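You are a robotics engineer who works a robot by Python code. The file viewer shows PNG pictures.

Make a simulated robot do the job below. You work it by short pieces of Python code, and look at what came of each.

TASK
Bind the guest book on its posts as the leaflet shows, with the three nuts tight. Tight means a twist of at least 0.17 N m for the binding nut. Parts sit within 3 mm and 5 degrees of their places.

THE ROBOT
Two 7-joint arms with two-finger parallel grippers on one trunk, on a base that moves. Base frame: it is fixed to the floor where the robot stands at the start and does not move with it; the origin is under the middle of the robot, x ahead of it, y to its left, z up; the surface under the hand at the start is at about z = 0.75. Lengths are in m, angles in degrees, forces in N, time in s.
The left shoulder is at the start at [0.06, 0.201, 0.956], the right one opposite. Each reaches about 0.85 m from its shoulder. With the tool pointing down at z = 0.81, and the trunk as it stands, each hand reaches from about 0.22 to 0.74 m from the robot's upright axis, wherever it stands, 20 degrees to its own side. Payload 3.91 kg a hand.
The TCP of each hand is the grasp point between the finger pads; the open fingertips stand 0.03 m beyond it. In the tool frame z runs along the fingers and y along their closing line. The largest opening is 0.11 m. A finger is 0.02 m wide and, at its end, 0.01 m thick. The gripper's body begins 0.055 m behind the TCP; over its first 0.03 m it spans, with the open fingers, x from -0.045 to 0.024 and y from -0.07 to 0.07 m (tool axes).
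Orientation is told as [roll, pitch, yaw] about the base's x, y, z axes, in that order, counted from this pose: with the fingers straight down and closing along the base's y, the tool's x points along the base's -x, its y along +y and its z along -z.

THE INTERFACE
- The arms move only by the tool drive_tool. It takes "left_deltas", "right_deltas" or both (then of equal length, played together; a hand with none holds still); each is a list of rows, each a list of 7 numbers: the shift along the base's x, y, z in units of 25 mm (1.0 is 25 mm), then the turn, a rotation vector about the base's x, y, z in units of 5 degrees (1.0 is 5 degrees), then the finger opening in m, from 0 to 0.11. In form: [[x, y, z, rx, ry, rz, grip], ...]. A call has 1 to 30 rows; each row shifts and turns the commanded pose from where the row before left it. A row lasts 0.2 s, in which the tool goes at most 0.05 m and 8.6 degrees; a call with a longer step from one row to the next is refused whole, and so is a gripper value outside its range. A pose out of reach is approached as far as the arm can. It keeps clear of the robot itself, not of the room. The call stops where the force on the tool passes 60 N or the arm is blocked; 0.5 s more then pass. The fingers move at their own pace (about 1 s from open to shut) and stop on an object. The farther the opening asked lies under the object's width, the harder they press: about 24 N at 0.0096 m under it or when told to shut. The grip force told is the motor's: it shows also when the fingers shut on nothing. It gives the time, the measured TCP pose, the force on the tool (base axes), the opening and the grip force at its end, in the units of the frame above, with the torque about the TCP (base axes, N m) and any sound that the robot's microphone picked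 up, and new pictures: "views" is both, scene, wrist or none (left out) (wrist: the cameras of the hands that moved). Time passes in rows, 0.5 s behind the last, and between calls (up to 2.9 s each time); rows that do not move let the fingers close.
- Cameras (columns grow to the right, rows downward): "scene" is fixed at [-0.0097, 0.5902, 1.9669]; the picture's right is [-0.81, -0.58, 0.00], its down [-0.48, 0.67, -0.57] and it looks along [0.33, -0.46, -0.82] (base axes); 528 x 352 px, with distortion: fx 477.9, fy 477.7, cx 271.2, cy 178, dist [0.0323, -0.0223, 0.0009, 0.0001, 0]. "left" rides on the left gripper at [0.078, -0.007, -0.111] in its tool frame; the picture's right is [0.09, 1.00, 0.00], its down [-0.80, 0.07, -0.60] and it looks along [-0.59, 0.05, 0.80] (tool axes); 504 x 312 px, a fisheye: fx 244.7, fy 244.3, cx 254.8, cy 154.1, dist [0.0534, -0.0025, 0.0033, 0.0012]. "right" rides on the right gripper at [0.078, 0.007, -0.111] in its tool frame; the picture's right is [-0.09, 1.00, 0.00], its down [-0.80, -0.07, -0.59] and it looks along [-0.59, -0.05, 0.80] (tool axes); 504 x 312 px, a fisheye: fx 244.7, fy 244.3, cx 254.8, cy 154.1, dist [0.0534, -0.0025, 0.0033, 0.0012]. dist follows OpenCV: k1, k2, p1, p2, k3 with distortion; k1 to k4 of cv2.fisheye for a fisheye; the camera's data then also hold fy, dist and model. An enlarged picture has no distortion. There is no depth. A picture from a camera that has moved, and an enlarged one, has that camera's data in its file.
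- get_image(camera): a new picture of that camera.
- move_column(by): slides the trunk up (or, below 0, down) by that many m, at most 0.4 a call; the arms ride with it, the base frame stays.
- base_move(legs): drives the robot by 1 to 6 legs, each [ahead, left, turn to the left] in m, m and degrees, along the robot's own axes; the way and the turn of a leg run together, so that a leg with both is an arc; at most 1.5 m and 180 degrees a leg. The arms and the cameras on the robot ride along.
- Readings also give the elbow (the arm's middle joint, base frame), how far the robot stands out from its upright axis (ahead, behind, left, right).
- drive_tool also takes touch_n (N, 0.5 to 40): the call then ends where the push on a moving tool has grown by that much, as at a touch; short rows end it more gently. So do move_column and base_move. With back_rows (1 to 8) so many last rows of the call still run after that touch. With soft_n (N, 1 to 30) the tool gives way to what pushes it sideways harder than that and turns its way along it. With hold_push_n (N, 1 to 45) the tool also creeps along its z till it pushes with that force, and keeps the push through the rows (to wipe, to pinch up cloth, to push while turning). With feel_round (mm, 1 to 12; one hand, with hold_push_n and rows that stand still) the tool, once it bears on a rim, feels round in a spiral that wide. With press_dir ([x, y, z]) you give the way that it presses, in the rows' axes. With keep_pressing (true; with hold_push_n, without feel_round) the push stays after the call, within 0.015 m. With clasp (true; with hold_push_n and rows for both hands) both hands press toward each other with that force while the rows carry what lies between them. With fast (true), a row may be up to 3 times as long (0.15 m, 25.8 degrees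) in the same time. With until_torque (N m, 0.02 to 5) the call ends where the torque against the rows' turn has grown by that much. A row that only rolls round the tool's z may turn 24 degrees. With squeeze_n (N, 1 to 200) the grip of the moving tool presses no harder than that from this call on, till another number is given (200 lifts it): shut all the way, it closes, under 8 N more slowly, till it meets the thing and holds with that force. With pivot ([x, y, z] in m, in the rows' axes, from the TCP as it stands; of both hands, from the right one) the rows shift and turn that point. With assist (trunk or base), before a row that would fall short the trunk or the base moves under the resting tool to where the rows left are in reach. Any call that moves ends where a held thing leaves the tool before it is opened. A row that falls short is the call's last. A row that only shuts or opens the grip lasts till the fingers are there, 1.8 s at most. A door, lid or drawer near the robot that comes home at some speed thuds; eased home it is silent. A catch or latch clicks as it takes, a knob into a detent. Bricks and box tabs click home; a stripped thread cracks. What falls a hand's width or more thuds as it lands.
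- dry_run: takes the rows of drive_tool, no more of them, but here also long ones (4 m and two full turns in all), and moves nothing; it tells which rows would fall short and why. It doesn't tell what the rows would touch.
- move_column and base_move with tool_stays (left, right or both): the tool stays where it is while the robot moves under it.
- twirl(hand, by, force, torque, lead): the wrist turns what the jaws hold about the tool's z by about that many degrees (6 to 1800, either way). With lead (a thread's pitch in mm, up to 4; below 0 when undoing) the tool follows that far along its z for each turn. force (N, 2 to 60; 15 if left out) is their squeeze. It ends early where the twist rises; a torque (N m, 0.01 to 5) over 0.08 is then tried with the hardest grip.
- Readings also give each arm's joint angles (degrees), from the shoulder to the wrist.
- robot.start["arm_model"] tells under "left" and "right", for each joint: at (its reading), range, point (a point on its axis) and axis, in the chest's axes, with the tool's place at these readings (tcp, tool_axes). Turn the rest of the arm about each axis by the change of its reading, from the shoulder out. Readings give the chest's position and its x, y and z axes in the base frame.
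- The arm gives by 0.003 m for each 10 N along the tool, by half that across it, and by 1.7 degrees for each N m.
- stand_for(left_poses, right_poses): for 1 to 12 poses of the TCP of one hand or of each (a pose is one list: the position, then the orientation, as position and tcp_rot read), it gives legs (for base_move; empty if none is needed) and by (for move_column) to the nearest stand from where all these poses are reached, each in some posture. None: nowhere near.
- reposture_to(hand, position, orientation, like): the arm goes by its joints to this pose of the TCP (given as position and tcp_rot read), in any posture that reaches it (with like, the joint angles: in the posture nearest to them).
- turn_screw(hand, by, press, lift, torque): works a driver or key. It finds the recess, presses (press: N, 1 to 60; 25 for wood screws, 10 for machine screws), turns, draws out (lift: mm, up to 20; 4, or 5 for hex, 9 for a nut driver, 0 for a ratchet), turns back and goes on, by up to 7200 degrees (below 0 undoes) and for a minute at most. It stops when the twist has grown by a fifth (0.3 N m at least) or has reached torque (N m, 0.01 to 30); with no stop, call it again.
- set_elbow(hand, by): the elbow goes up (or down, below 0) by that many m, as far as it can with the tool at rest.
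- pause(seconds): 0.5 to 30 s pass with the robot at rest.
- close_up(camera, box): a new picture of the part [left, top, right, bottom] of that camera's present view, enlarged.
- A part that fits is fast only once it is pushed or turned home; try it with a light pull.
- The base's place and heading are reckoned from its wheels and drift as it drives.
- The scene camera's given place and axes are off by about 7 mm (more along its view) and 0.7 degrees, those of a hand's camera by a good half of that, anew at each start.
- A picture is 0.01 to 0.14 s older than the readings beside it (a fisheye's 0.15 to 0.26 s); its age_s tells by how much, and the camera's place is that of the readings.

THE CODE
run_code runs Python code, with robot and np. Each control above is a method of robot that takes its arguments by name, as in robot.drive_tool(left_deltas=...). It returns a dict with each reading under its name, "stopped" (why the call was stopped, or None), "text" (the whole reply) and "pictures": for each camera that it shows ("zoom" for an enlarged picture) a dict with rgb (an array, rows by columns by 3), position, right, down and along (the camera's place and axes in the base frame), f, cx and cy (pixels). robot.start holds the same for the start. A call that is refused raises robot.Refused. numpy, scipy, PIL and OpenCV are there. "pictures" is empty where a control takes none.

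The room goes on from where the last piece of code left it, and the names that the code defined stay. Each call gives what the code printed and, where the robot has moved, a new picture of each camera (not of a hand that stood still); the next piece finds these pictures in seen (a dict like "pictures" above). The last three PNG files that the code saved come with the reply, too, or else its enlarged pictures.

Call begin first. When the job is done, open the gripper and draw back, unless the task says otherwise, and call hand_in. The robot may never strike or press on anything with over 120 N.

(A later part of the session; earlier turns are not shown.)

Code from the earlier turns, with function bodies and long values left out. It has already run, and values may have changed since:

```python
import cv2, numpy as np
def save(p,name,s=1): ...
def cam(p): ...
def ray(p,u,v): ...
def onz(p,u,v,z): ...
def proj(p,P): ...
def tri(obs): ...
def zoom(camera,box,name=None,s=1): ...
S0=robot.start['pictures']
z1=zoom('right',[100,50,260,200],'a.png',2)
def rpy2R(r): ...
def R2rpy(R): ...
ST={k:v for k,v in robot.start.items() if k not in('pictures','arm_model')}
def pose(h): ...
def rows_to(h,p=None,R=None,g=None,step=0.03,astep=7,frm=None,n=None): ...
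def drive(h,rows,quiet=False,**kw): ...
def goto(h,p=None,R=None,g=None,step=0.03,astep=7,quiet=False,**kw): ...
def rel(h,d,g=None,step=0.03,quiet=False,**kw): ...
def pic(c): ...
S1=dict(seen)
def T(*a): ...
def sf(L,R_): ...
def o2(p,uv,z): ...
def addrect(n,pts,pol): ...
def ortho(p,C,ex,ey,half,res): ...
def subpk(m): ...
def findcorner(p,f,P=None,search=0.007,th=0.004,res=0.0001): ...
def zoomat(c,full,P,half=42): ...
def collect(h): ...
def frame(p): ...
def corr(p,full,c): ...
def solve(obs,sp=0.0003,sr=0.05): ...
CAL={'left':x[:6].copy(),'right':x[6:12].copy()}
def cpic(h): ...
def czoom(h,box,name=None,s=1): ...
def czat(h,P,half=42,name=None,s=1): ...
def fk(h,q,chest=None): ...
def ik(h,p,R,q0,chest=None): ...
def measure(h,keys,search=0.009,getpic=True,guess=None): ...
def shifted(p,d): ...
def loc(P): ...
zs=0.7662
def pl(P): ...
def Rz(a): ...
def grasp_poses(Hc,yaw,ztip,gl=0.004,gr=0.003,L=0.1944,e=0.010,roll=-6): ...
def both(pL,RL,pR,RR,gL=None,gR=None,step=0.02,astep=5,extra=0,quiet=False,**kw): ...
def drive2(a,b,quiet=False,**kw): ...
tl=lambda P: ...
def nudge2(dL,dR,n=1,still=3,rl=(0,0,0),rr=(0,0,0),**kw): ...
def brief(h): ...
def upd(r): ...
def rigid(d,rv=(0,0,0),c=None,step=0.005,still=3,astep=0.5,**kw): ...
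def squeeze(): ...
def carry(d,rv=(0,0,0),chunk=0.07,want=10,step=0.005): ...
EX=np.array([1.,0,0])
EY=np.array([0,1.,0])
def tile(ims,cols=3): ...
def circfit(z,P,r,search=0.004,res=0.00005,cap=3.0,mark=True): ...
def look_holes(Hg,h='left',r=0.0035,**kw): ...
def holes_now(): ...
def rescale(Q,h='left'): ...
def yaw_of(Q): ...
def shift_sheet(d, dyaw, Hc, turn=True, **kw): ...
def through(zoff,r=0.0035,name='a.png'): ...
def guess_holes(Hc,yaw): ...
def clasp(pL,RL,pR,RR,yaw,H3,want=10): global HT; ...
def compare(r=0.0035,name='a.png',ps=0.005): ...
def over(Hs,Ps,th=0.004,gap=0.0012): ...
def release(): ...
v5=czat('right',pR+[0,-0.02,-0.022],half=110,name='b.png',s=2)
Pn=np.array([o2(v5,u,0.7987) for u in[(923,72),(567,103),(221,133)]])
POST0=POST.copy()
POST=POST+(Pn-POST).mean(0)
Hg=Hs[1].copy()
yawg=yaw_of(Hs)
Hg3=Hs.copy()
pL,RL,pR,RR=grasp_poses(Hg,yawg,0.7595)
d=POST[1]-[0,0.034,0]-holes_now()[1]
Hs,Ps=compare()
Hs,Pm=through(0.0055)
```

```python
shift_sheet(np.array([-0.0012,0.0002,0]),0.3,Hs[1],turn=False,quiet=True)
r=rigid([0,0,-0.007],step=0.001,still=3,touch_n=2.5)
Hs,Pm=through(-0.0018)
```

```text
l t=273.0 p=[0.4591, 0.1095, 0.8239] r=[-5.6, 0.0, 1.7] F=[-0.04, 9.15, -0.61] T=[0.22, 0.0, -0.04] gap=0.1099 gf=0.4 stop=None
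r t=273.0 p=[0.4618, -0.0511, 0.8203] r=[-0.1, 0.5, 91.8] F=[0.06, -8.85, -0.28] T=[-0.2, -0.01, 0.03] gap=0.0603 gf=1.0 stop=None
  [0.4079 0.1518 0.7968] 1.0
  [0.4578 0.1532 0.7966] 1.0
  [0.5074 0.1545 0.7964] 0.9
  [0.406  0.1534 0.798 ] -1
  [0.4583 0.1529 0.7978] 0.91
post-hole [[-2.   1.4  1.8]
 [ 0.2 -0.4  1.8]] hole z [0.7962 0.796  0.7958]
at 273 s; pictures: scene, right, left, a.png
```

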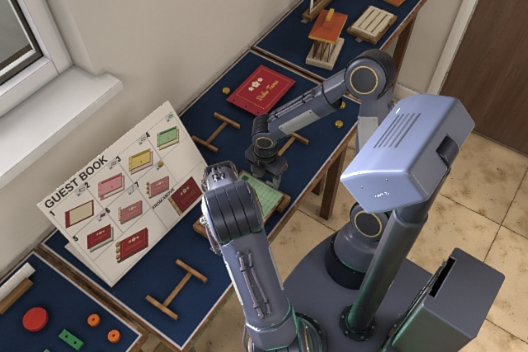

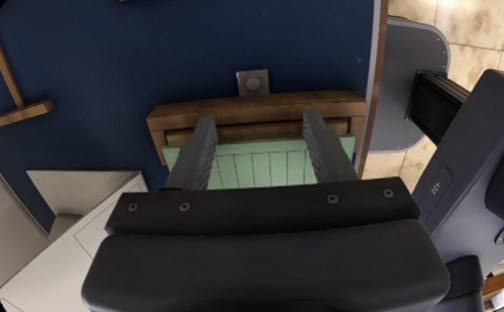

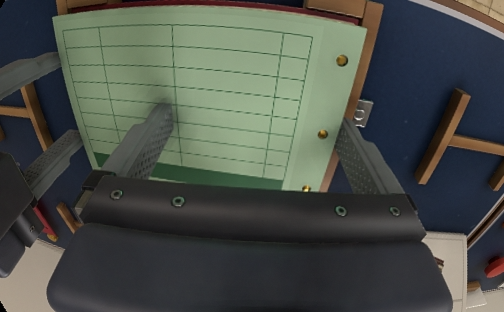

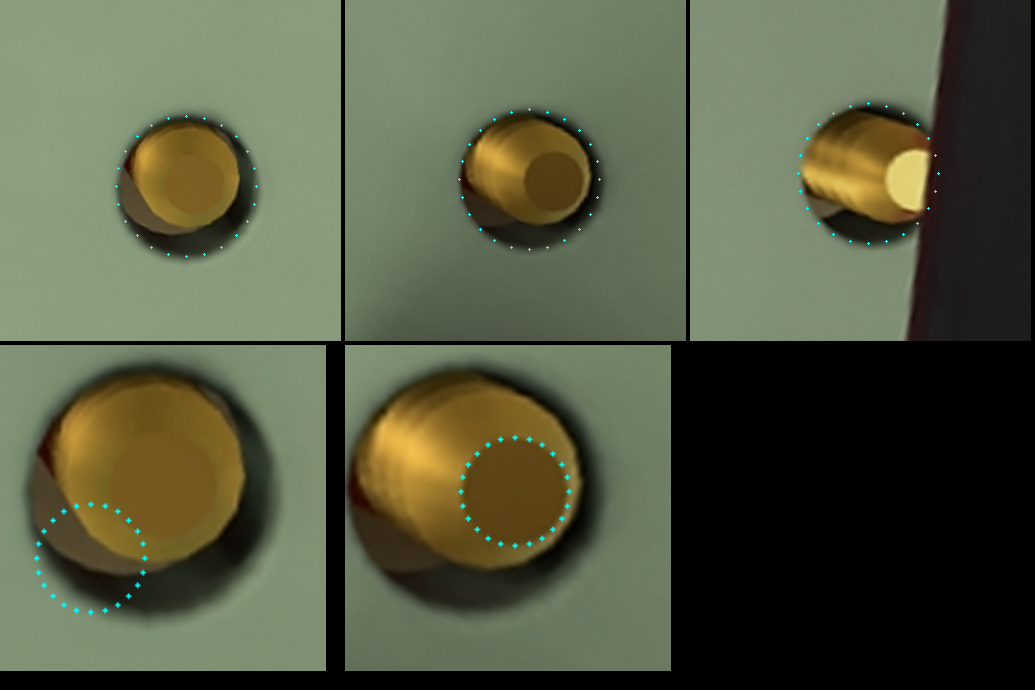

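```python
shift_sheet(np.array([0,-0.0003,0]),0.15,Hs[1],turn=False,quiet=True)
r=rigid([0,0,-0.0065],step=0.001,still=3,touch_n=2.5)
release()
cpic('left'); v=czat('left',[0.458,0.06,0.775],half=125,name='a.png',s=2)
```

```text
l t=276.3 p=[0.4608, 0.1102, 0.818] r=[-5.6, 0.0, 1.7] F=[0.41, 9.09, -0.42] T=[0.24, -0.05, -0.06] gap=0.1099 gf=0.2 stop=None
r t=276.3 p=[0.4622, -0.0513, 0.8136] r=[-0.1, 0.5, 91.8] F=[-0.09, -9.12, -0.68] T=[-0.24, -0.03, 0.1] gap=0.0603 gf=1.1 stop=None
l t=278.8 p=[0.4597, 0.1112, 0.819] r=[-6.3, -0.2, 1.6] F=[0.15, 0.7, -0.1] T=[0.01, 0.01, 0.01] gap=0.1099 gf=0.0 stop=None
r t=278.8 p=[0.4632, -0.0507, 0.8134] r=[-0.2, 0.0, 91.7] F=[-0.03, -0.6, 0.01] T=[-0.06, -0.02, 0.03] gap=0.0601 gf=0.0 stop=None
l t=282.1 p=[0.4599, 0.1143, 0.8184] r=[-6.3, -0.2, 1.6] F=[0.27, 0.09, 0.15] T=[0.01, -0.02, 0.01] gap=0.1099 gf=0.0 stop=None
r t=282.1 p=[0.4628, -0.0562, 0.8149] r=[-0.2, 0.0, 91.7] F=[-0.23, -0.38, -0.02] T=[-0.02, -0.01, 0.01] gap=0.0601 gf=0.0 stop=None
[]
l t=284.9 p=[0.4594, 0.1144, 0.8896] r=[-6.3, -0.2, 1.6] F=[0.17, 0.03, 0.27] T=[0.0, 0.01, 0.04] gap=0.1099 gf=0.0 stop=None
r t=284.9 p=[0.4626, -0.0554, 0.8831] r=[-0.2, 0.0, 91.7] F=[0.28, -0.47, 0.07] T=[-0.04, 0.04, 0.04] gap=0.0601 gf=0.1 stop=None
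at 285 s; pictures: scene, right, left, a.png
```

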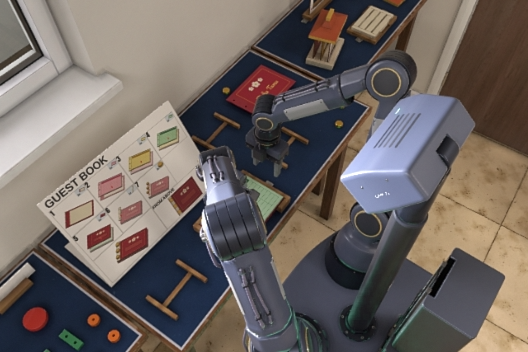

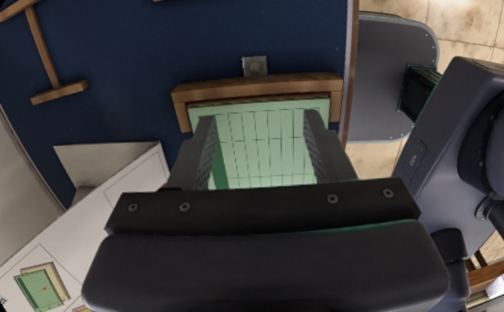

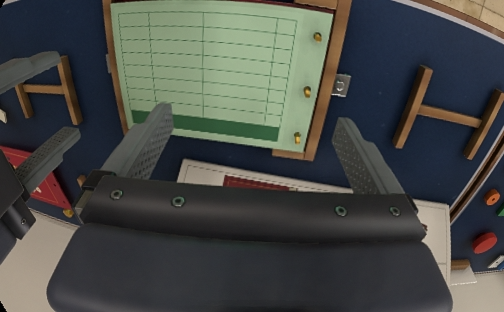

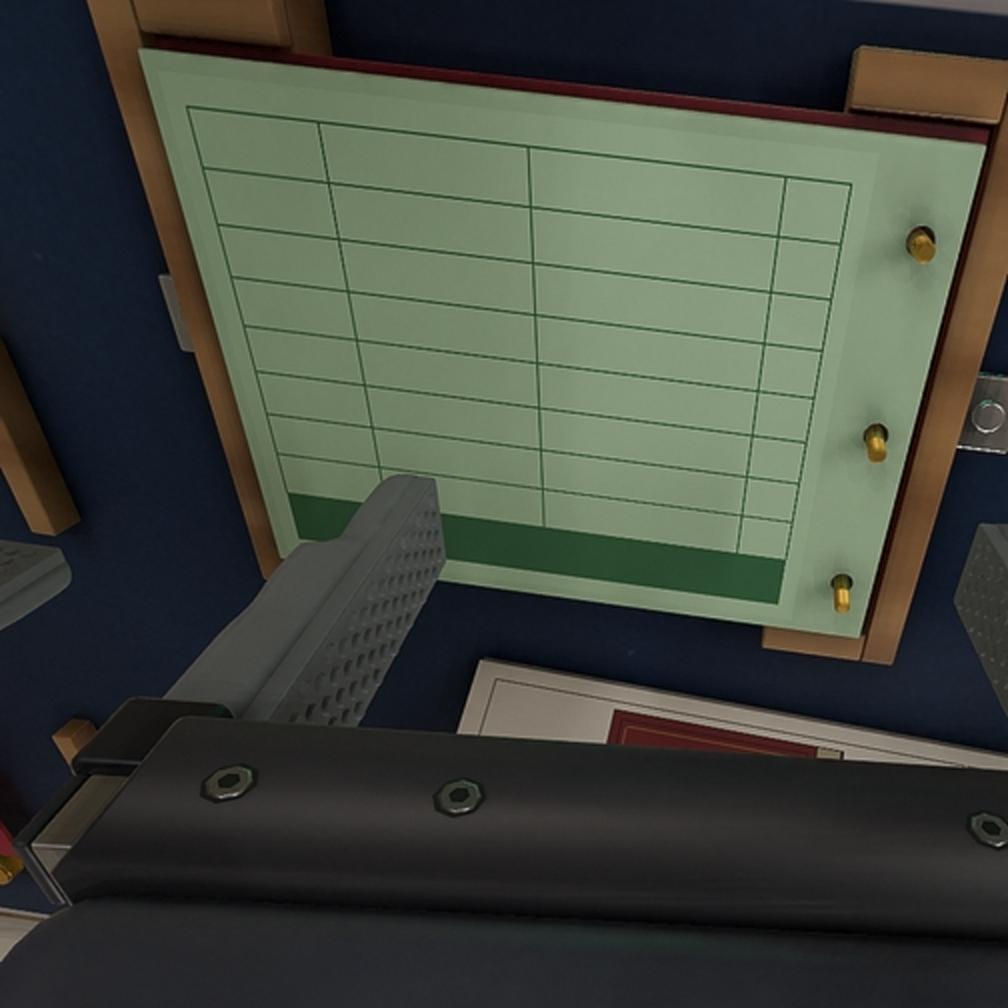

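```python
rigid([0,0,0.06],step=0.02,quiet=True)
goto('right',[0.45,-0.05,0.96],rpy2R([0,0,0]),quiet=True)
r=upd(robot.base_move(legs=[[0,-0.375,0],[0.043,0,0]])); print(brief('left'));print(brief('right'));print(ST['robot x, y, heading'])
q1=cpic('right'); q1z=czoom('right',[30,90,190,230],'a.png',2)
```

```text
l t=292.6 p=[0.506, -0.2503, 0.947] r=[-6.3, -0.1, 2.0] F=[-0.1, 0.3, 0.4] T=[0.0, 0.02, 0.01] gap=0.1099 gf=0.1 stop=None
r t=292.6 p=[0.4922, -0.4165, 0.9591] r=[-0.1, 0.1, 0.5] F=[-0.1, 0.0, 0.1] T=[-0.01, -0.03, -0.02] gap=0.0601 gf=0.0 stop=None
[0.1066, -0.2201, 0.0]
at 293 s; pictures: scene, right, left, a.png
```

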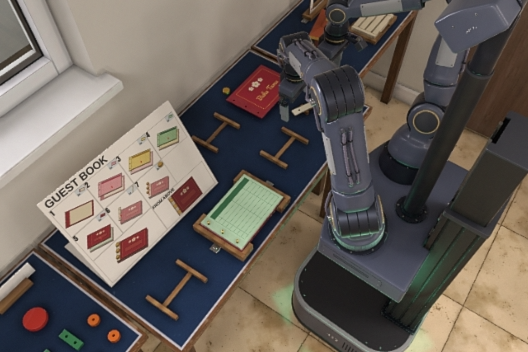

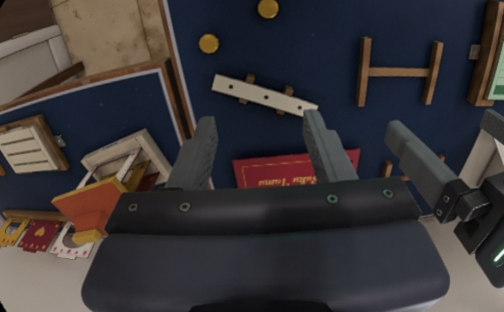

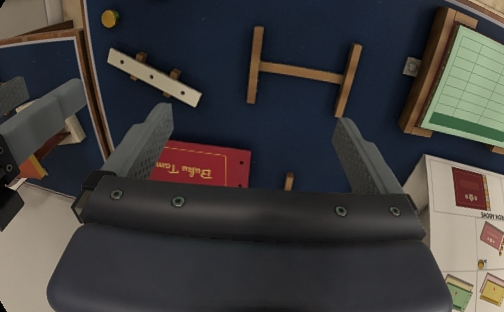

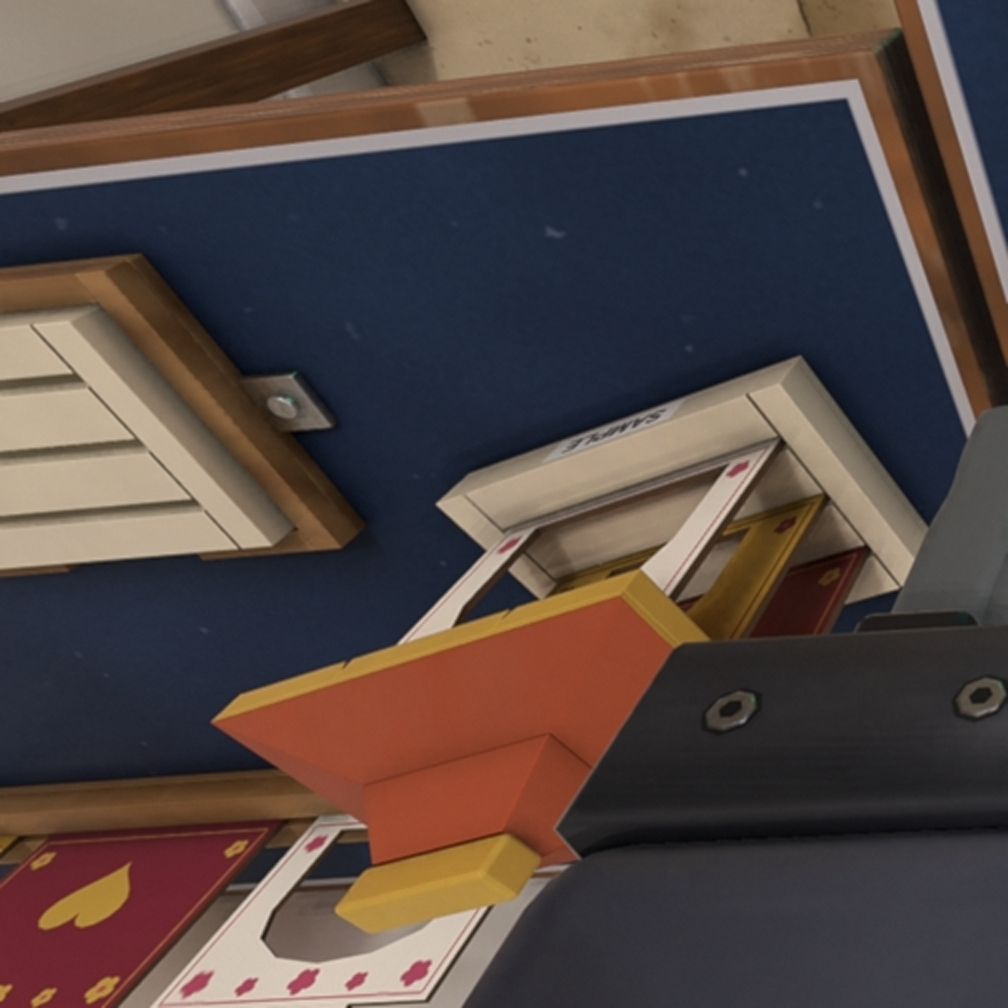

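```python
print([o2(q1z,u,0.76) for u in[(800,357),(900,590),(440,505)]])
z1c=corr(z1,S0['right'],CAL['right']); 
s1=corr(S1['right'],S1['right'],CAL['right'])
print('orange near corner',tri([(s1,94,98),(q1z,622/2,595/2)]))
print('orange near-right',tri([(s1,47,128),(q1z,213/2,723/2)]))
print('orange far-left', [onz(s1,133,135,z) for z in(0.86,0.88,0.9)])
print('knob',tri([(s1,85,146),(q1z,490/2,868/2)]))
```

```text
[array([ 0.5752, -0.6026,  0.76  ]), array([ 0.6886, -0.6008,  0.76  ]), array([ 0.6304, -0.7709,  0.76  ])]
orange near corner (array([ 0.5712, -0.5941,  0.8881]), [1.46, 1.46])
orange near-right (array([ 0.6089, -0.7297,  0.8904]), [1.54, 1.54])
orange far-left [array([ 0.6805, -0.5878,  0.86  ]), array([ 0.661 , -0.5712,  0.88  ]), array([ 0.6414, -0.5546,  0.9   ])]
knob (array([ 0.6286, -0.6334,  0.9259]), [3.33, 3.33])
at 293 s; pictures: none, as the robot has not moved
```

```python
both([0.70,-0.26,0.90],rpy2R([-6,0,2]),[0.68,-0.45,0.98],rpy2R([0,0,0]),step=0.025)
upd(robot.pause(seconds=0.5))
cpic('right'); q2z=czoom('right',[0,0,200,170],'a.png',2)
cpic('left'); v=czat('left',[0.715,-0.34,0.766],half=110,name='b.png',s=2)
```

```text
l t=294.8 p=[0.6993, -0.2604, 0.9007] r=[-6.3, -0.1, 1.9] F=[0.3, 0.2, 0.6] T=[0.02, 0.0, -0.02] gap=0.1099 gf=0.1 stop=None
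r t=294.8 p=[0.6809, -0.4523, 0.9789] r=[0.0, 0.1, -0.1] F=[-1.2, -0.5, 0.2] T=[0.02, -0.03, 0.0] gap=0.0601 gf=0.1 stop=None
at 295 s; pictures: scene, right, left, a.png, b.png
```

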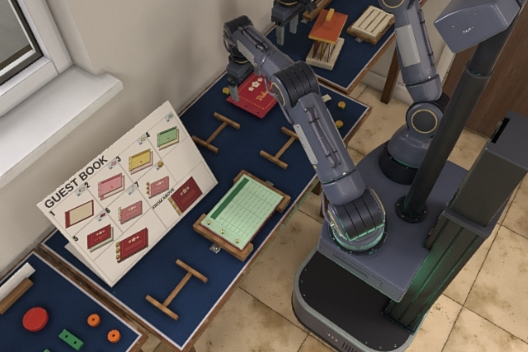

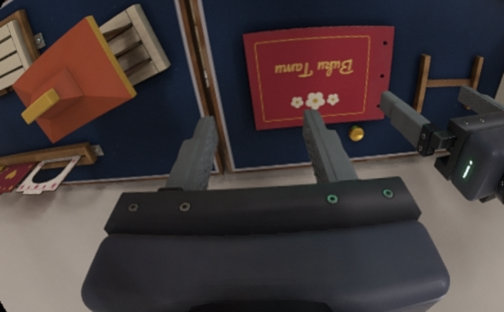

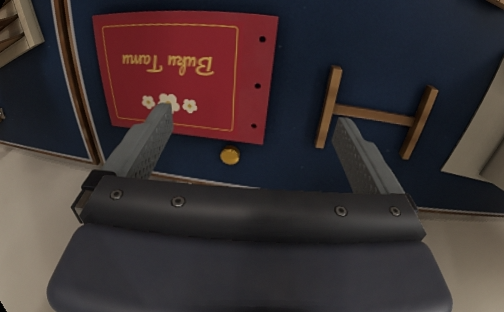

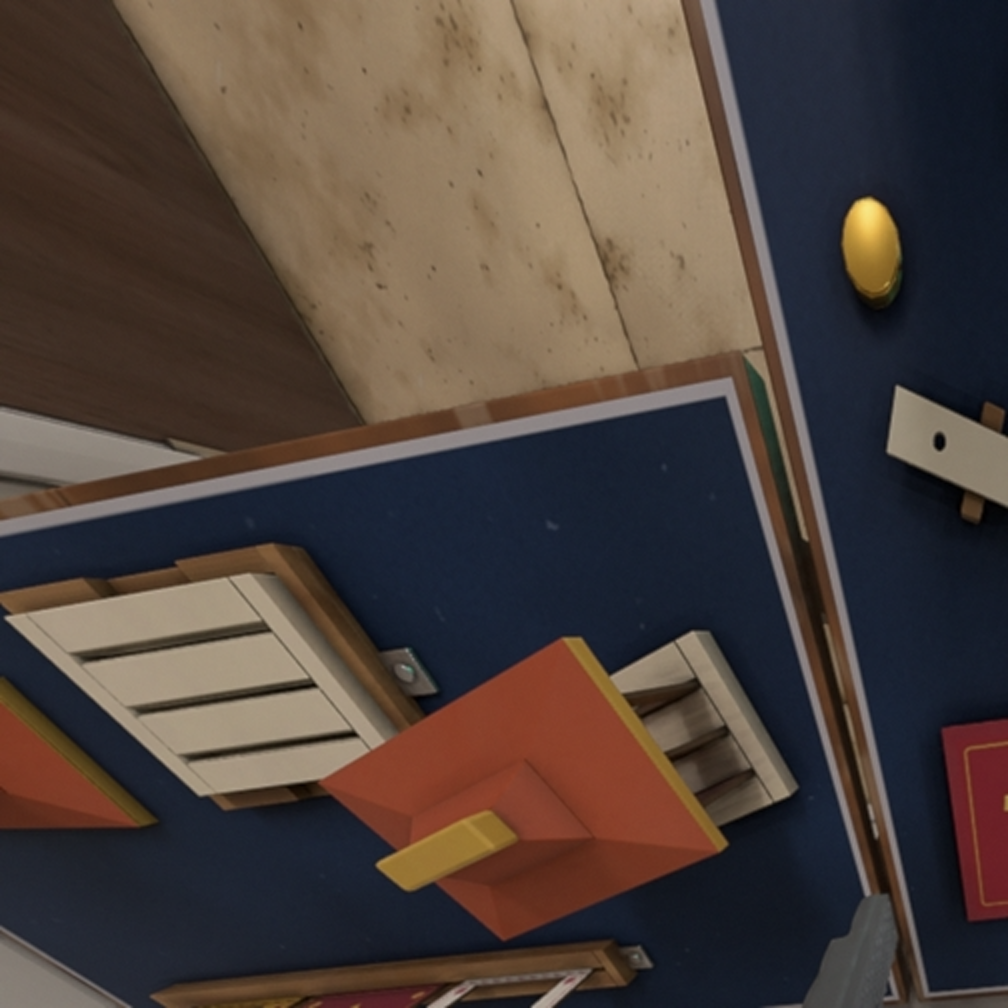

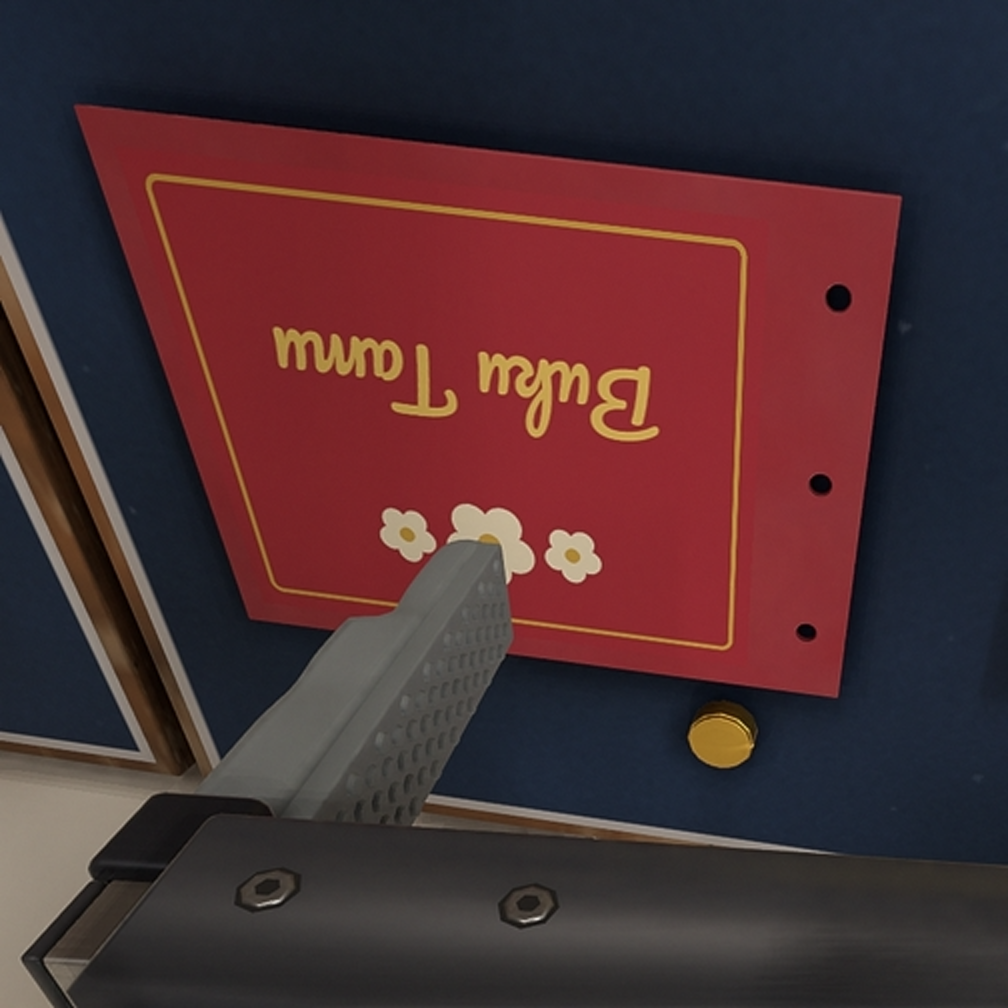

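```python
X,e=T(q1z,(622,595),q2z,(561,638)); print(X,e); print('far-left',o2(q2z,(720,850),X[2]),'far-right',o2(q2z,(504,939),X[2]))
zc_=0.7655
G=np.array([o2(v,u,zc_) for u in[(838,298),(821,485),(807,633)]])
Hm,vs=look_holes(G,search=0.003); Hs=rescale(Hm); print(Hs,yaw_of(Hs)); save(tile(vs),'a.png')
yawc=yaw_of(Hs)
print([np.round(Rz(-yawc)@(o2(v,u,Hs[1,2])-Hs[1])*1000,1) for u in[(75,105),(902,197),(838,697),(250,618)]])
print('nut3',o2(v,(721,741),0.762))
```

```text
[ 0.5836 -0.6102  0.8745] [0.64, 0.64]
far-left [ 0.6748 -0.5838  0.8745] far-right [ 0.7171 -0.7339  0.8745]
  [ 0.6629 -0.2715  0.7655] 0.96
  [ 0.7128 -0.2697  0.7655] 0.96
  [ 0.7627 -0.2679  0.7655] 0.95
[[ 0.6629 -0.2716  0.7653]
 [ 0.7129 -0.2698  0.7653]
 [ 0.7628 -0.2679  0.7653]] 2.0742120096843313
[array([ -73.7, -196.6,    0. ]), array([-73.9,  13. ,   0. ]), array([73.6, 13. ,  0. ]), array([  73.6, -196.5,    0. ])]
nut3 [ 0.8159 -0.2937  0.762 ]
at 295 s; pictures: a.png
```

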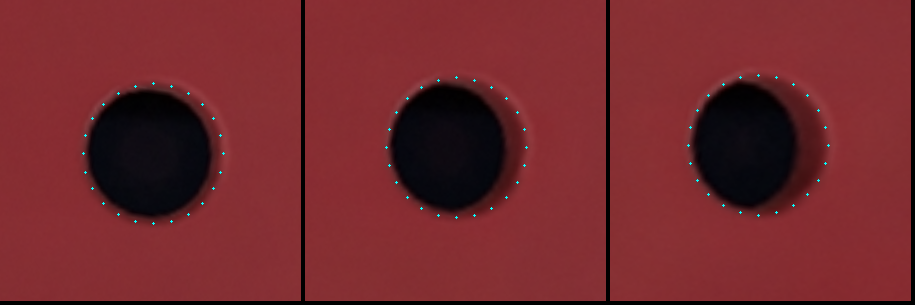

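```python
Hm,vs=look_holes(Hs,search=0.002,r=0.00325); Hs=rescale(Hm); save(tile(vs),'a.png')
Hc=Hs[1].copy(); Hc3=Hs.copy(); Hc3[:,2]=0.7652; yawc=yaw_of(Hs); print(Hs,yawc)
pL,RL,pR,RR=grasp_poses(Hc,yawc,0.7585,L=0.1966,e=0.013); print(pL,pR)
goto('right',[0.725,-0.46,0.98],RR,quiet=True)
goto('left',pL+[0,0.015,0.05],RL,quiet=True)
r=goto('right',pR+[0.005,0.01,0.05],RR,step=0.01,touch_n=3)
cpic('right'); v5=czat('right',pR+[0,-0.02,-0.022],half=110,name='b.png',s=2)
zoom('scene',[220,0,360,130],'c.png',2)
```

```text
[ 0.6627 -0.2716  0.7653] 0.99
  [ 0.7129 -0.2698  0.7653] 0.96
  [ 0.7629 -0.268   0.7653] 0.97
[[ 0.6626 -0.2715  0.766 ]
 [ 0.7126 -0.2698  0.766 ]
 [ 0.7625 -0.2679  0.766 ]] 2.057112835827916
[ 0.7139 -0.3043  0.7941] [ 0.7202 -0.4793  0.7885]
r t=305.7 p=[0.724, -0.4707, 0.8374] r=[0.2, -0.1, 91.9] F=[0.1, -0.4, -0.2] T=[0.02, -0.04, 0.0] gap=0.0601 gf=0.2 stop=None
at 306 s; pictures: scene, right, left, a.png, b.png, c.png
```

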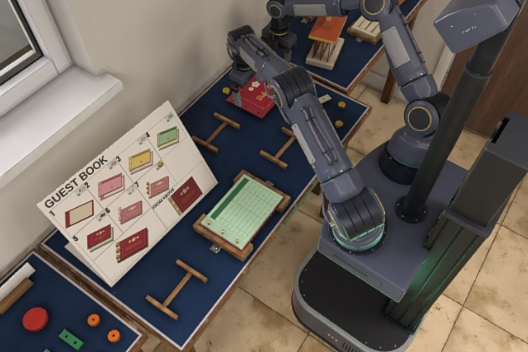

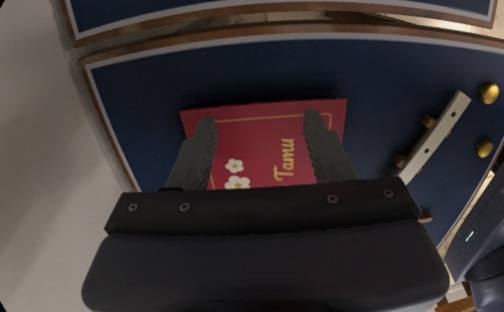

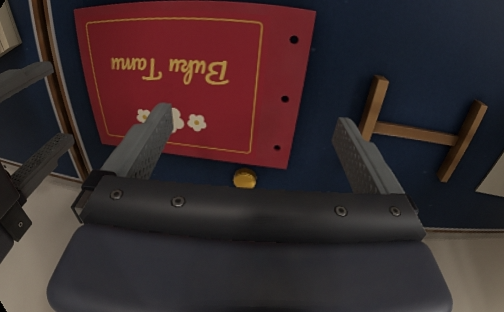

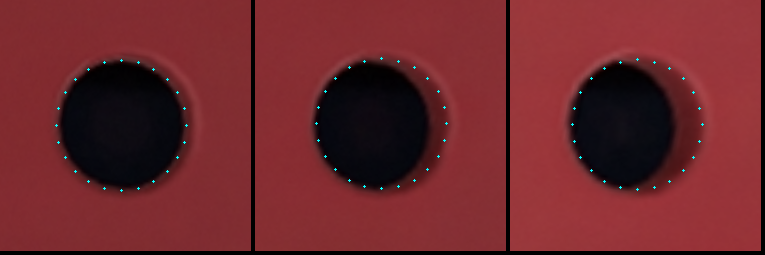

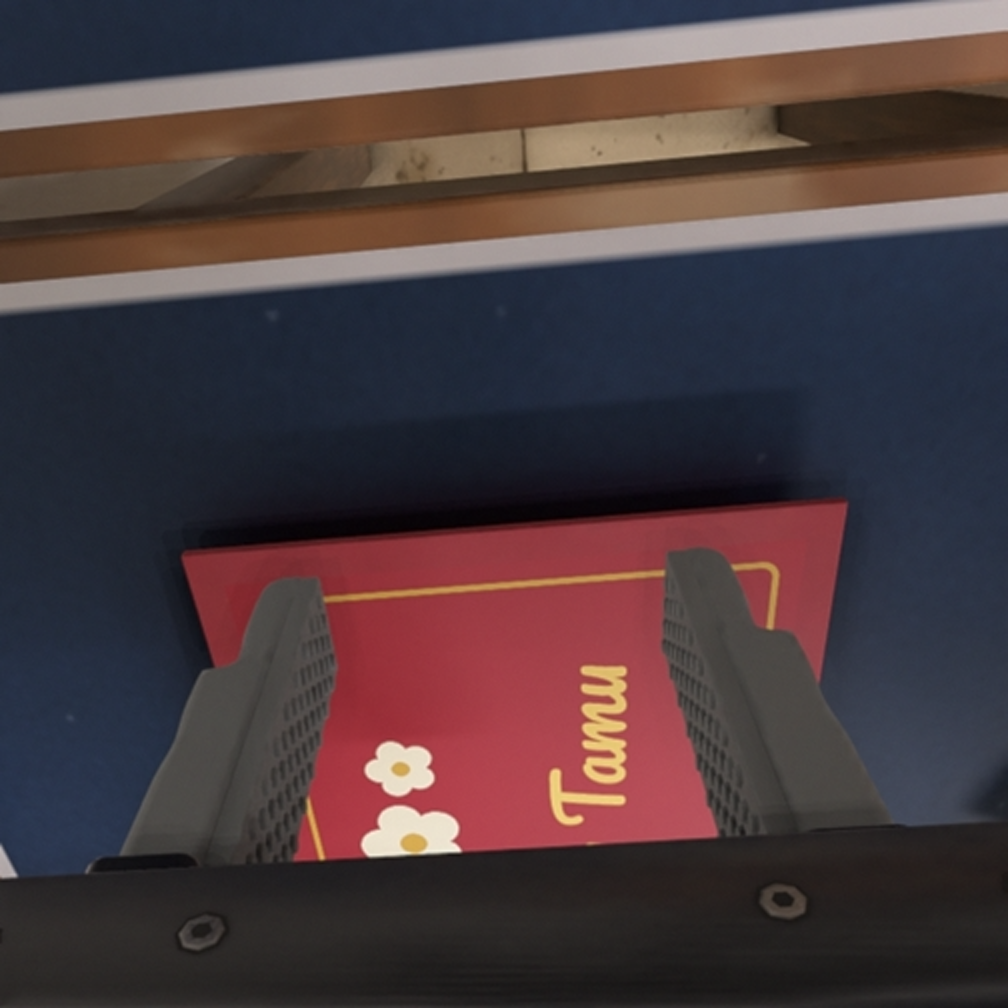

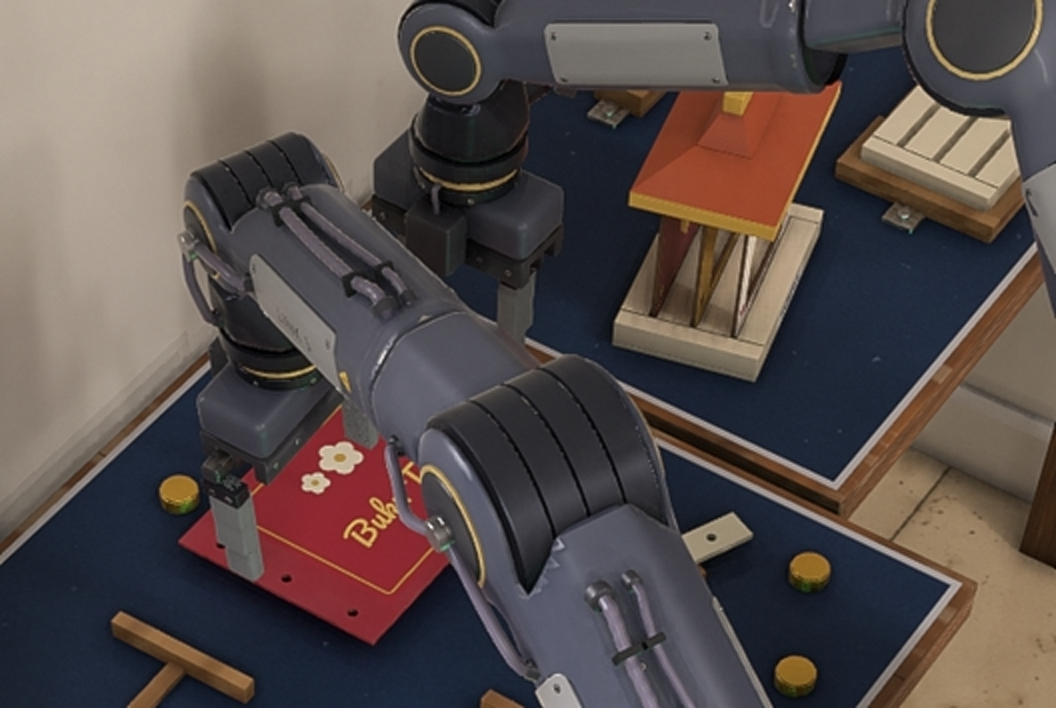

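```python
print('edge',[np.round(RR.T@(o2(v5,u,0.7652)-pR)*1000,1) for u in[(182,557),(847,506)]])
r=both(pL+[0,0,0.02],RL,pR+[0,0,0.02],RR,step=0.004,touch_n=2.5)
if not r['stopped'] and clasp(pL,RL,pR,RR,yawc,Hc3):
    b0=cpic('left'); rigid([0,0,0.012],step=0.003); b1=cpic('left'); save(np.vstack([b0['rgb'][:210],b1['rgb'][:210]]),'a.png',2)
```

```text
edge [array([-13.9, -73.5,  23.3]), array([-14.7,  74.2,  23.3])]
l t=308.0 p=[0.7132, -0.3069, 0.8141] r=[-5.8, 0.2, 2.0] F=[-0.3, 0.3, 0.0] T=[-0.01, -0.01, -0.01] gap=0.1099 gf=0.1 stop=None
r t=308.0 p=[0.7204, -0.4786, 0.8095] r=[0.2, -0.2, 91.9] F=[-0.4, 0.3, -0.2] T=[-0.02, 0.0, 0.02] gap=0.0601 gf=0.0 stop=None
l t=311.3 p=[0.7141, -0.3036, 0.7931] r=[-5.8, -0.2, 2.3] F=[0.17, 0.03, -0.07] T=[0.0, 0.0, 0.02] gap=0.1099 gf=0.0 stop=None
r t=311.3 p=[0.7213, -0.4796, 0.7883] r=[-0.4, -0.1, 91.9] F=[0.04, 0.24, -0.06] T=[-0.06, 0.01, -0.03] gap=0.0601 gf=0.1 stop=None
l t=312.6 p=[0.7138, -0.3101, 0.7924] r=[-5.8, -0.2, 2.3] F=[0.35, -0.41, -0.06] T=[0.03, -0.01, 0.03] gap=0.1099 gf=0.0 stop=None
r t=312.6 p=[0.721, -0.4781, 0.7903] r=[-0.4, -0.1, 92.0] F=[-0.18, 0.18, -0.12] T=[0.01, -0.04, -0.03] gap=0.0601 gf=0.0 stop=None
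l t=315.3 p=[0.7148, -0.3106, 0.7943] r=[-5.2, 0.4, 2.5] F=[-0.56, 10.11, 0.75] T=[0.32, -0.01, -0.03] gap=0.1099 gf=0.1 stop=None
r t=315.3 p=[0.7207, -0.4777, 0.7902] r=[-0.3, 0.8, 91.7] F=[0.16, -9.6, 2.44] T=[-0.22, 0.01, 0.0] gap=0.0602 gf=0.1 stop=None
l t=316.8 p=[0.7166, -0.31, 0.8051] r=[-5.2, 0.3, 2.3] F=[-1.26, 10.01, -0.08] T=[0.31, 0.0, -0.05] gap=0.1099 gf=0.4 stop=None
r t=316.8 p=[0.721, -0.4761, 0.8011] r=[-0.2, 0.8, 91.7] F=[0.9, -10.25, -0.27] T=[-0.28, -0.05, -0.03] gap=0.0602 gf=0.2 stop=None
at 317 s; pictures: scene, right, left, a.png
```

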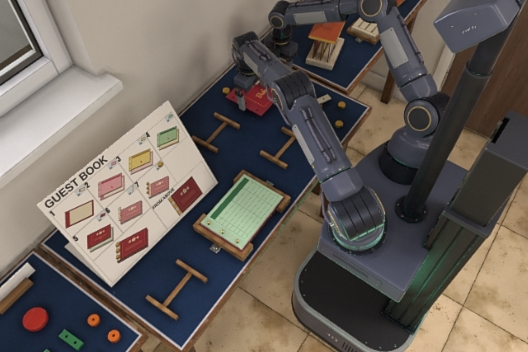

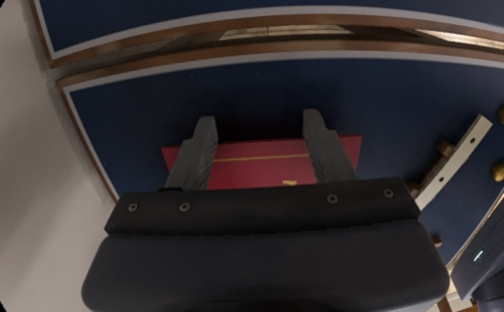

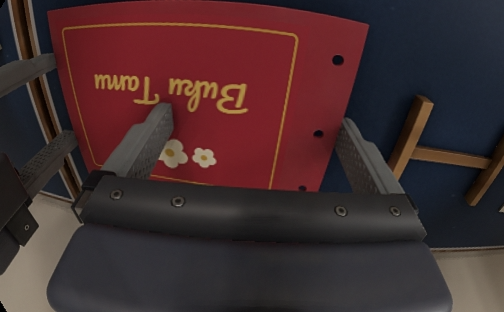

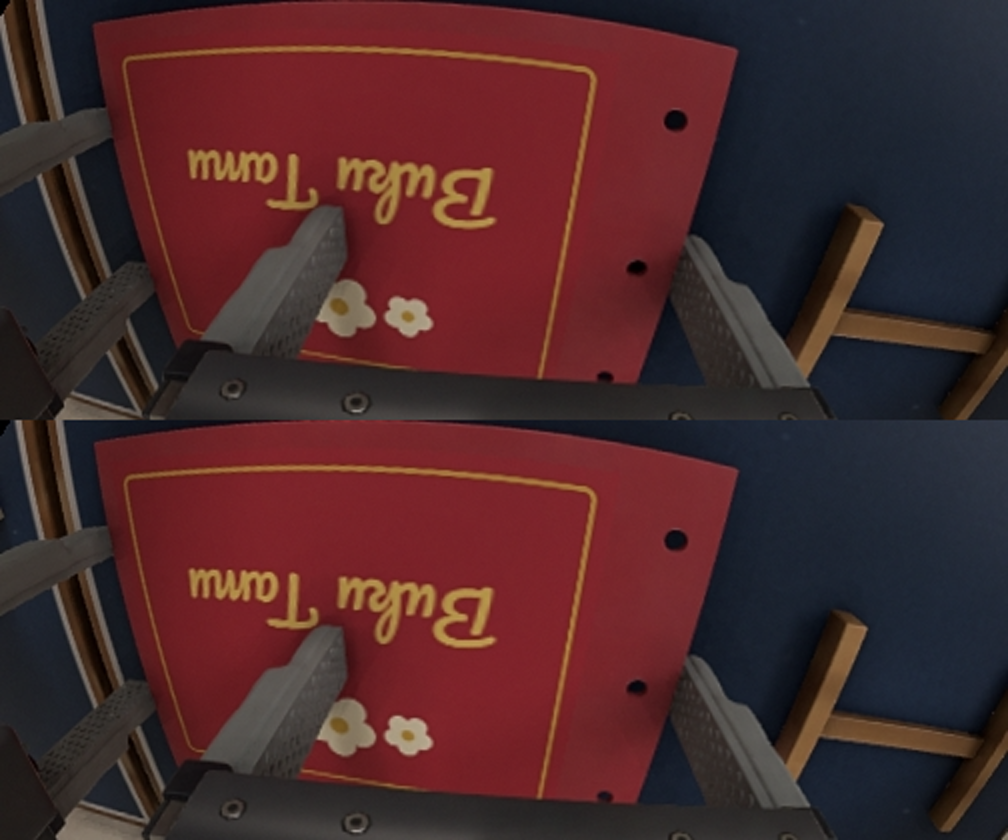

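```python
ok=carry([0,0.01,0.822-holes_now()[1,2]]) and carry([0,0.13,0])
if ok:
    ok=carry([POST0[1,0]-holes_now()[1,0],0.04,0])
if ok:
    d=POST0[1]-[0,0.038,0]-holes_now()[1]; d[2]=0
    ok=carry(d,rv=(0,0,1.85-yawc))
    POST=POST0.copy()
    Hs,Ps=compare(r=0.0033,ps=0.007)
print(brief('left'));print(brief('right'))
```

```text
[0.7158, -0.2989, 0.8509] [-0.41, 10.33, -0.01] [0.52, -10.12, -0.23] None
[0.7162, -0.2348, 0.8514] [-0.67, 10.67, -0.51] [0.42, -10.41, -0.48] None
[0.7159, -0.1687, 0.8513] [-0.3, 9.6, -0.07] [0.19, -9.83, -0.25] None
[0.6516, -0.1586, 0.8515] [0.14, 11.15, -0.36] [0.23, -11.44, -0.03] None
[0.5891, -0.1481, 0.8515] [-0.2, 11.9, -0.34] [0.46, -12.14, -0.66] None
[0.5231, -0.1389, 0.8511] [-0.49, 9.94, -0.32] [-0.01, -9.91, -0.21] None
[0.4583, -0.1279, 0.8507] [-0.34, 12.34, -0.38] [0.21, -11.91, -0.48] None
[0.4604, -0.0602, 0.8503] [-0.2, 6.69, -0.65] [0.03, -6.8, -0.57] None
[0.46, 0.0078, 0.8518] [-0.31, 12.18, 0.06] [0.28, -12.07, -0.11] None
[0.4605, 0.076, 0.8515] [-0.22, 9.68, -0.47] [0.39, -9.72, -0.27] None
  [0.4108 0.1145 0.822 ] 0.81
  [0.462  0.1162 0.8221] 0.66
  [0.5124 0.1177 0.8222] -1
  [0.4122 0.1532 0.7987] 0.82
  [0.4625 0.1548 0.7987] 0.83
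  [0.5126 0.1563 0.7987] 1.0
z 0.8244263390312137 0.7994483809774511 yaw 1.782087721150001 1.7160992101134735 d [ 0.0016  0.0389 -0.025 ]
l t=353.6 p=[0.4605, 0.076, 0.8515] r=[-5.6, 0.3, 2.3] F=[-0.22, 9.68, -0.47] T=[0.28, 0.04, -0.02] gap=0.1099 gf=0.0 stop=None
r t=353.6 p=[0.4659, -0.0907, 0.8462] r=[-0.2, 0.9, 91.8] F=[0.39, -9.72, -0.27] T=[-0.23, -0.01, -0.02] gap=0.0602 gf=0.3 stop=None
at 354 s; pictures: scene, right, left, a.png
```

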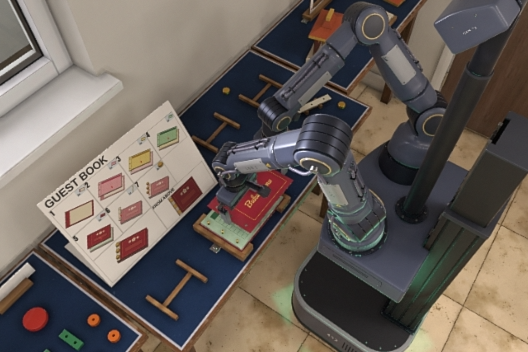

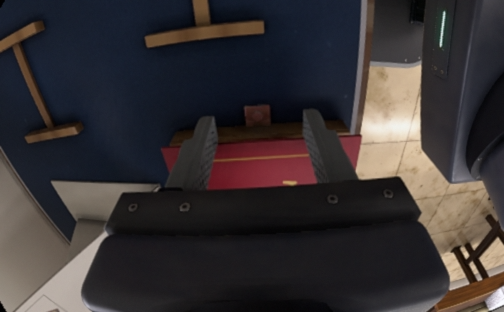

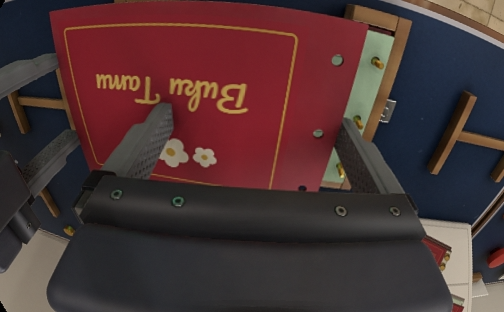

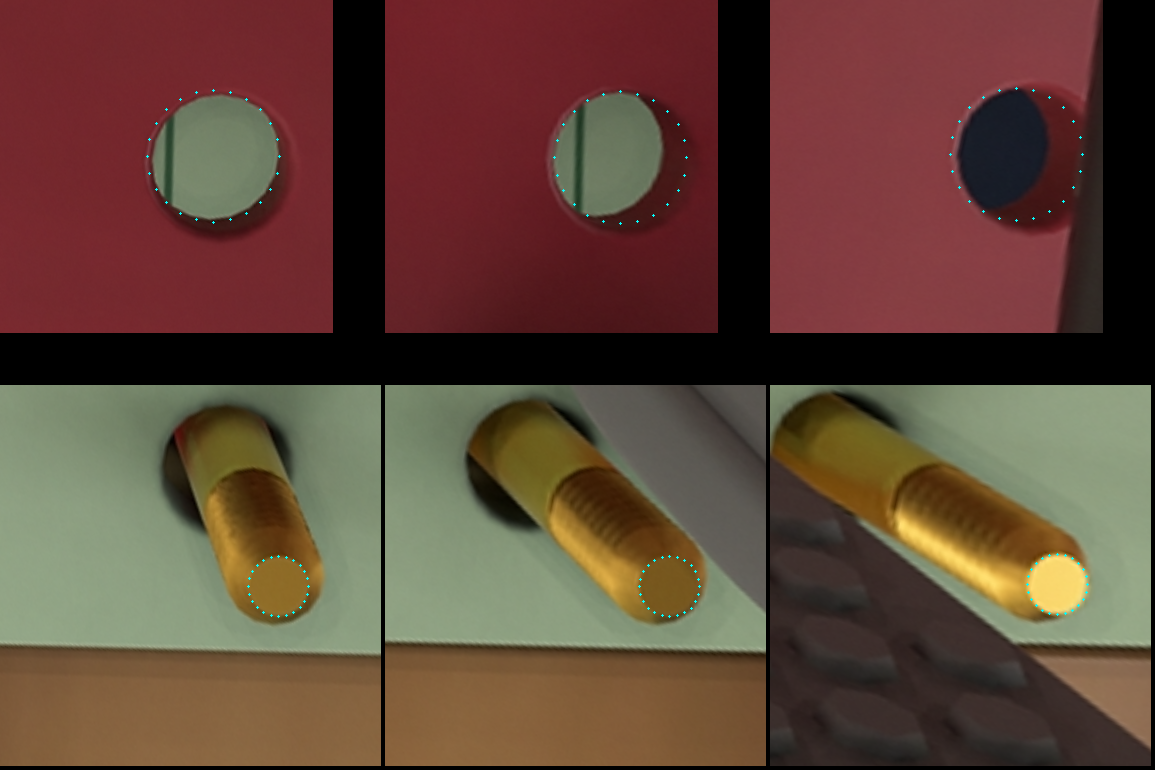

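```python
G=holes_now()+np.array([[2.8,-0.15,0],[3.6,-0.2,0],[4.7,-0.4,0]])/1000; G=rescale(G)
Hm,vs=look_holes(G,r=0.00365,search=0.001,cap=0.7); save(tile([cv2.resize(v,None,fx=2,fy=2) for v in vs]),'a.png'); Hs=rescale(Hm); print(G,Hs,yaw_of(Hs),yaw_of(G),Ps)
```

```text
[0.4106 0.1144 0.8247] 1.0
  [0.4607 0.1157 0.8248] 0.99
  [0.5104 0.1171 0.8248] 0.95
[[0.4107 0.1142 0.8247]
 [0.4607 0.1157 0.8248]
 [0.5107 0.1171 0.8248]] [[0.4106 0.1144 0.8246]
 [0.4607 0.1157 0.8246]
 [0.5105 0.1171 0.8247]] 1.5171595302772676 1.6847320146281828 [[0.4121 0.1529 0.7994]
 [0.4621 0.1545 0.7994]
 [0.512  0.1559 0.7994]]
at 354 s; pictures: a.png
```

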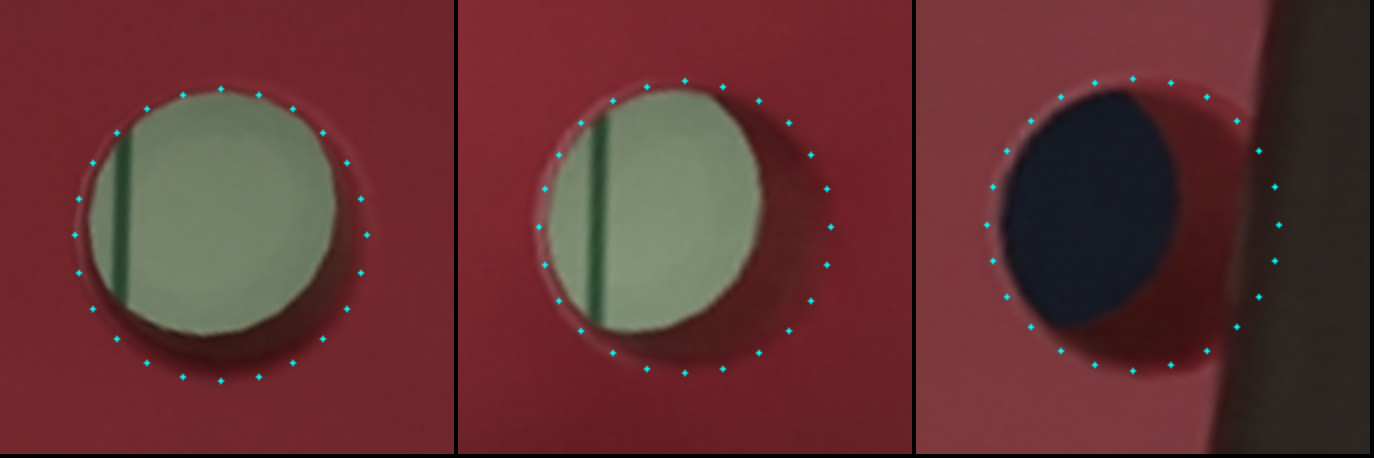

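```python
p_,R_=pose('left'); HT=R_.T@(G-p_).T
POST=Ps.copy()
over(G,Ps,th=0.003,gap=0.0015)
def through2(zoff,name='a.png'):
    cpic('left'); Hs=holes_now(); vs=[]
    for P_ in Hs:
        z=czat('left',P_,half=30)
        for dz,r_,col in((0,0.0037,(0,255,255)),(zoff,0.0015,(255,255,255))):
            im,g=ortho(z,P_-[0,0,dz],EX,EY,0.006,0.00004); im=np.ascontiguousarray((255*(im/255.)**0.6).astype(np.uint8)); c=len(g)//2
            for a in np.linspace(0,2*np.pi,24,endpoint=False): cv2.circle(im,(int(round(c+r_/0.00004*np.cos(a))),int(round(c+r_/0.00004*np.sin(a)))),1,col,-1)
            vs.append(im)
    save(tile(vs[0::2]+vs[1::2]),name); print(Hs); return Hs
Hs=through2(0.0045)
```

```text
[ 0.0013  0.0388 -0.0253]
l t=358.8 p=[0.463, 0.1144, 0.8295] r=[-5.6, 0.3, 2.3] F=[-0.62, 8.06, -0.5] T=[0.24, -0.01, -0.04] gap=0.1099 gf=0.0 stop=None
r t=358.8 p=[0.4678, -0.0517, 0.8258] r=[-0.2, 0.8, 91.8] F=[0.92, -8.45, -0.49] T=[-0.23, 0.04, -0.04] gap=0.0602 gf=0.4 stop=None
[[0.4132 0.1526 0.8027]
 [0.4632 0.1541 0.8028]
 [0.5132 0.1555 0.8028]]
at 359 s; pictures: scene, right, left, a.png
```

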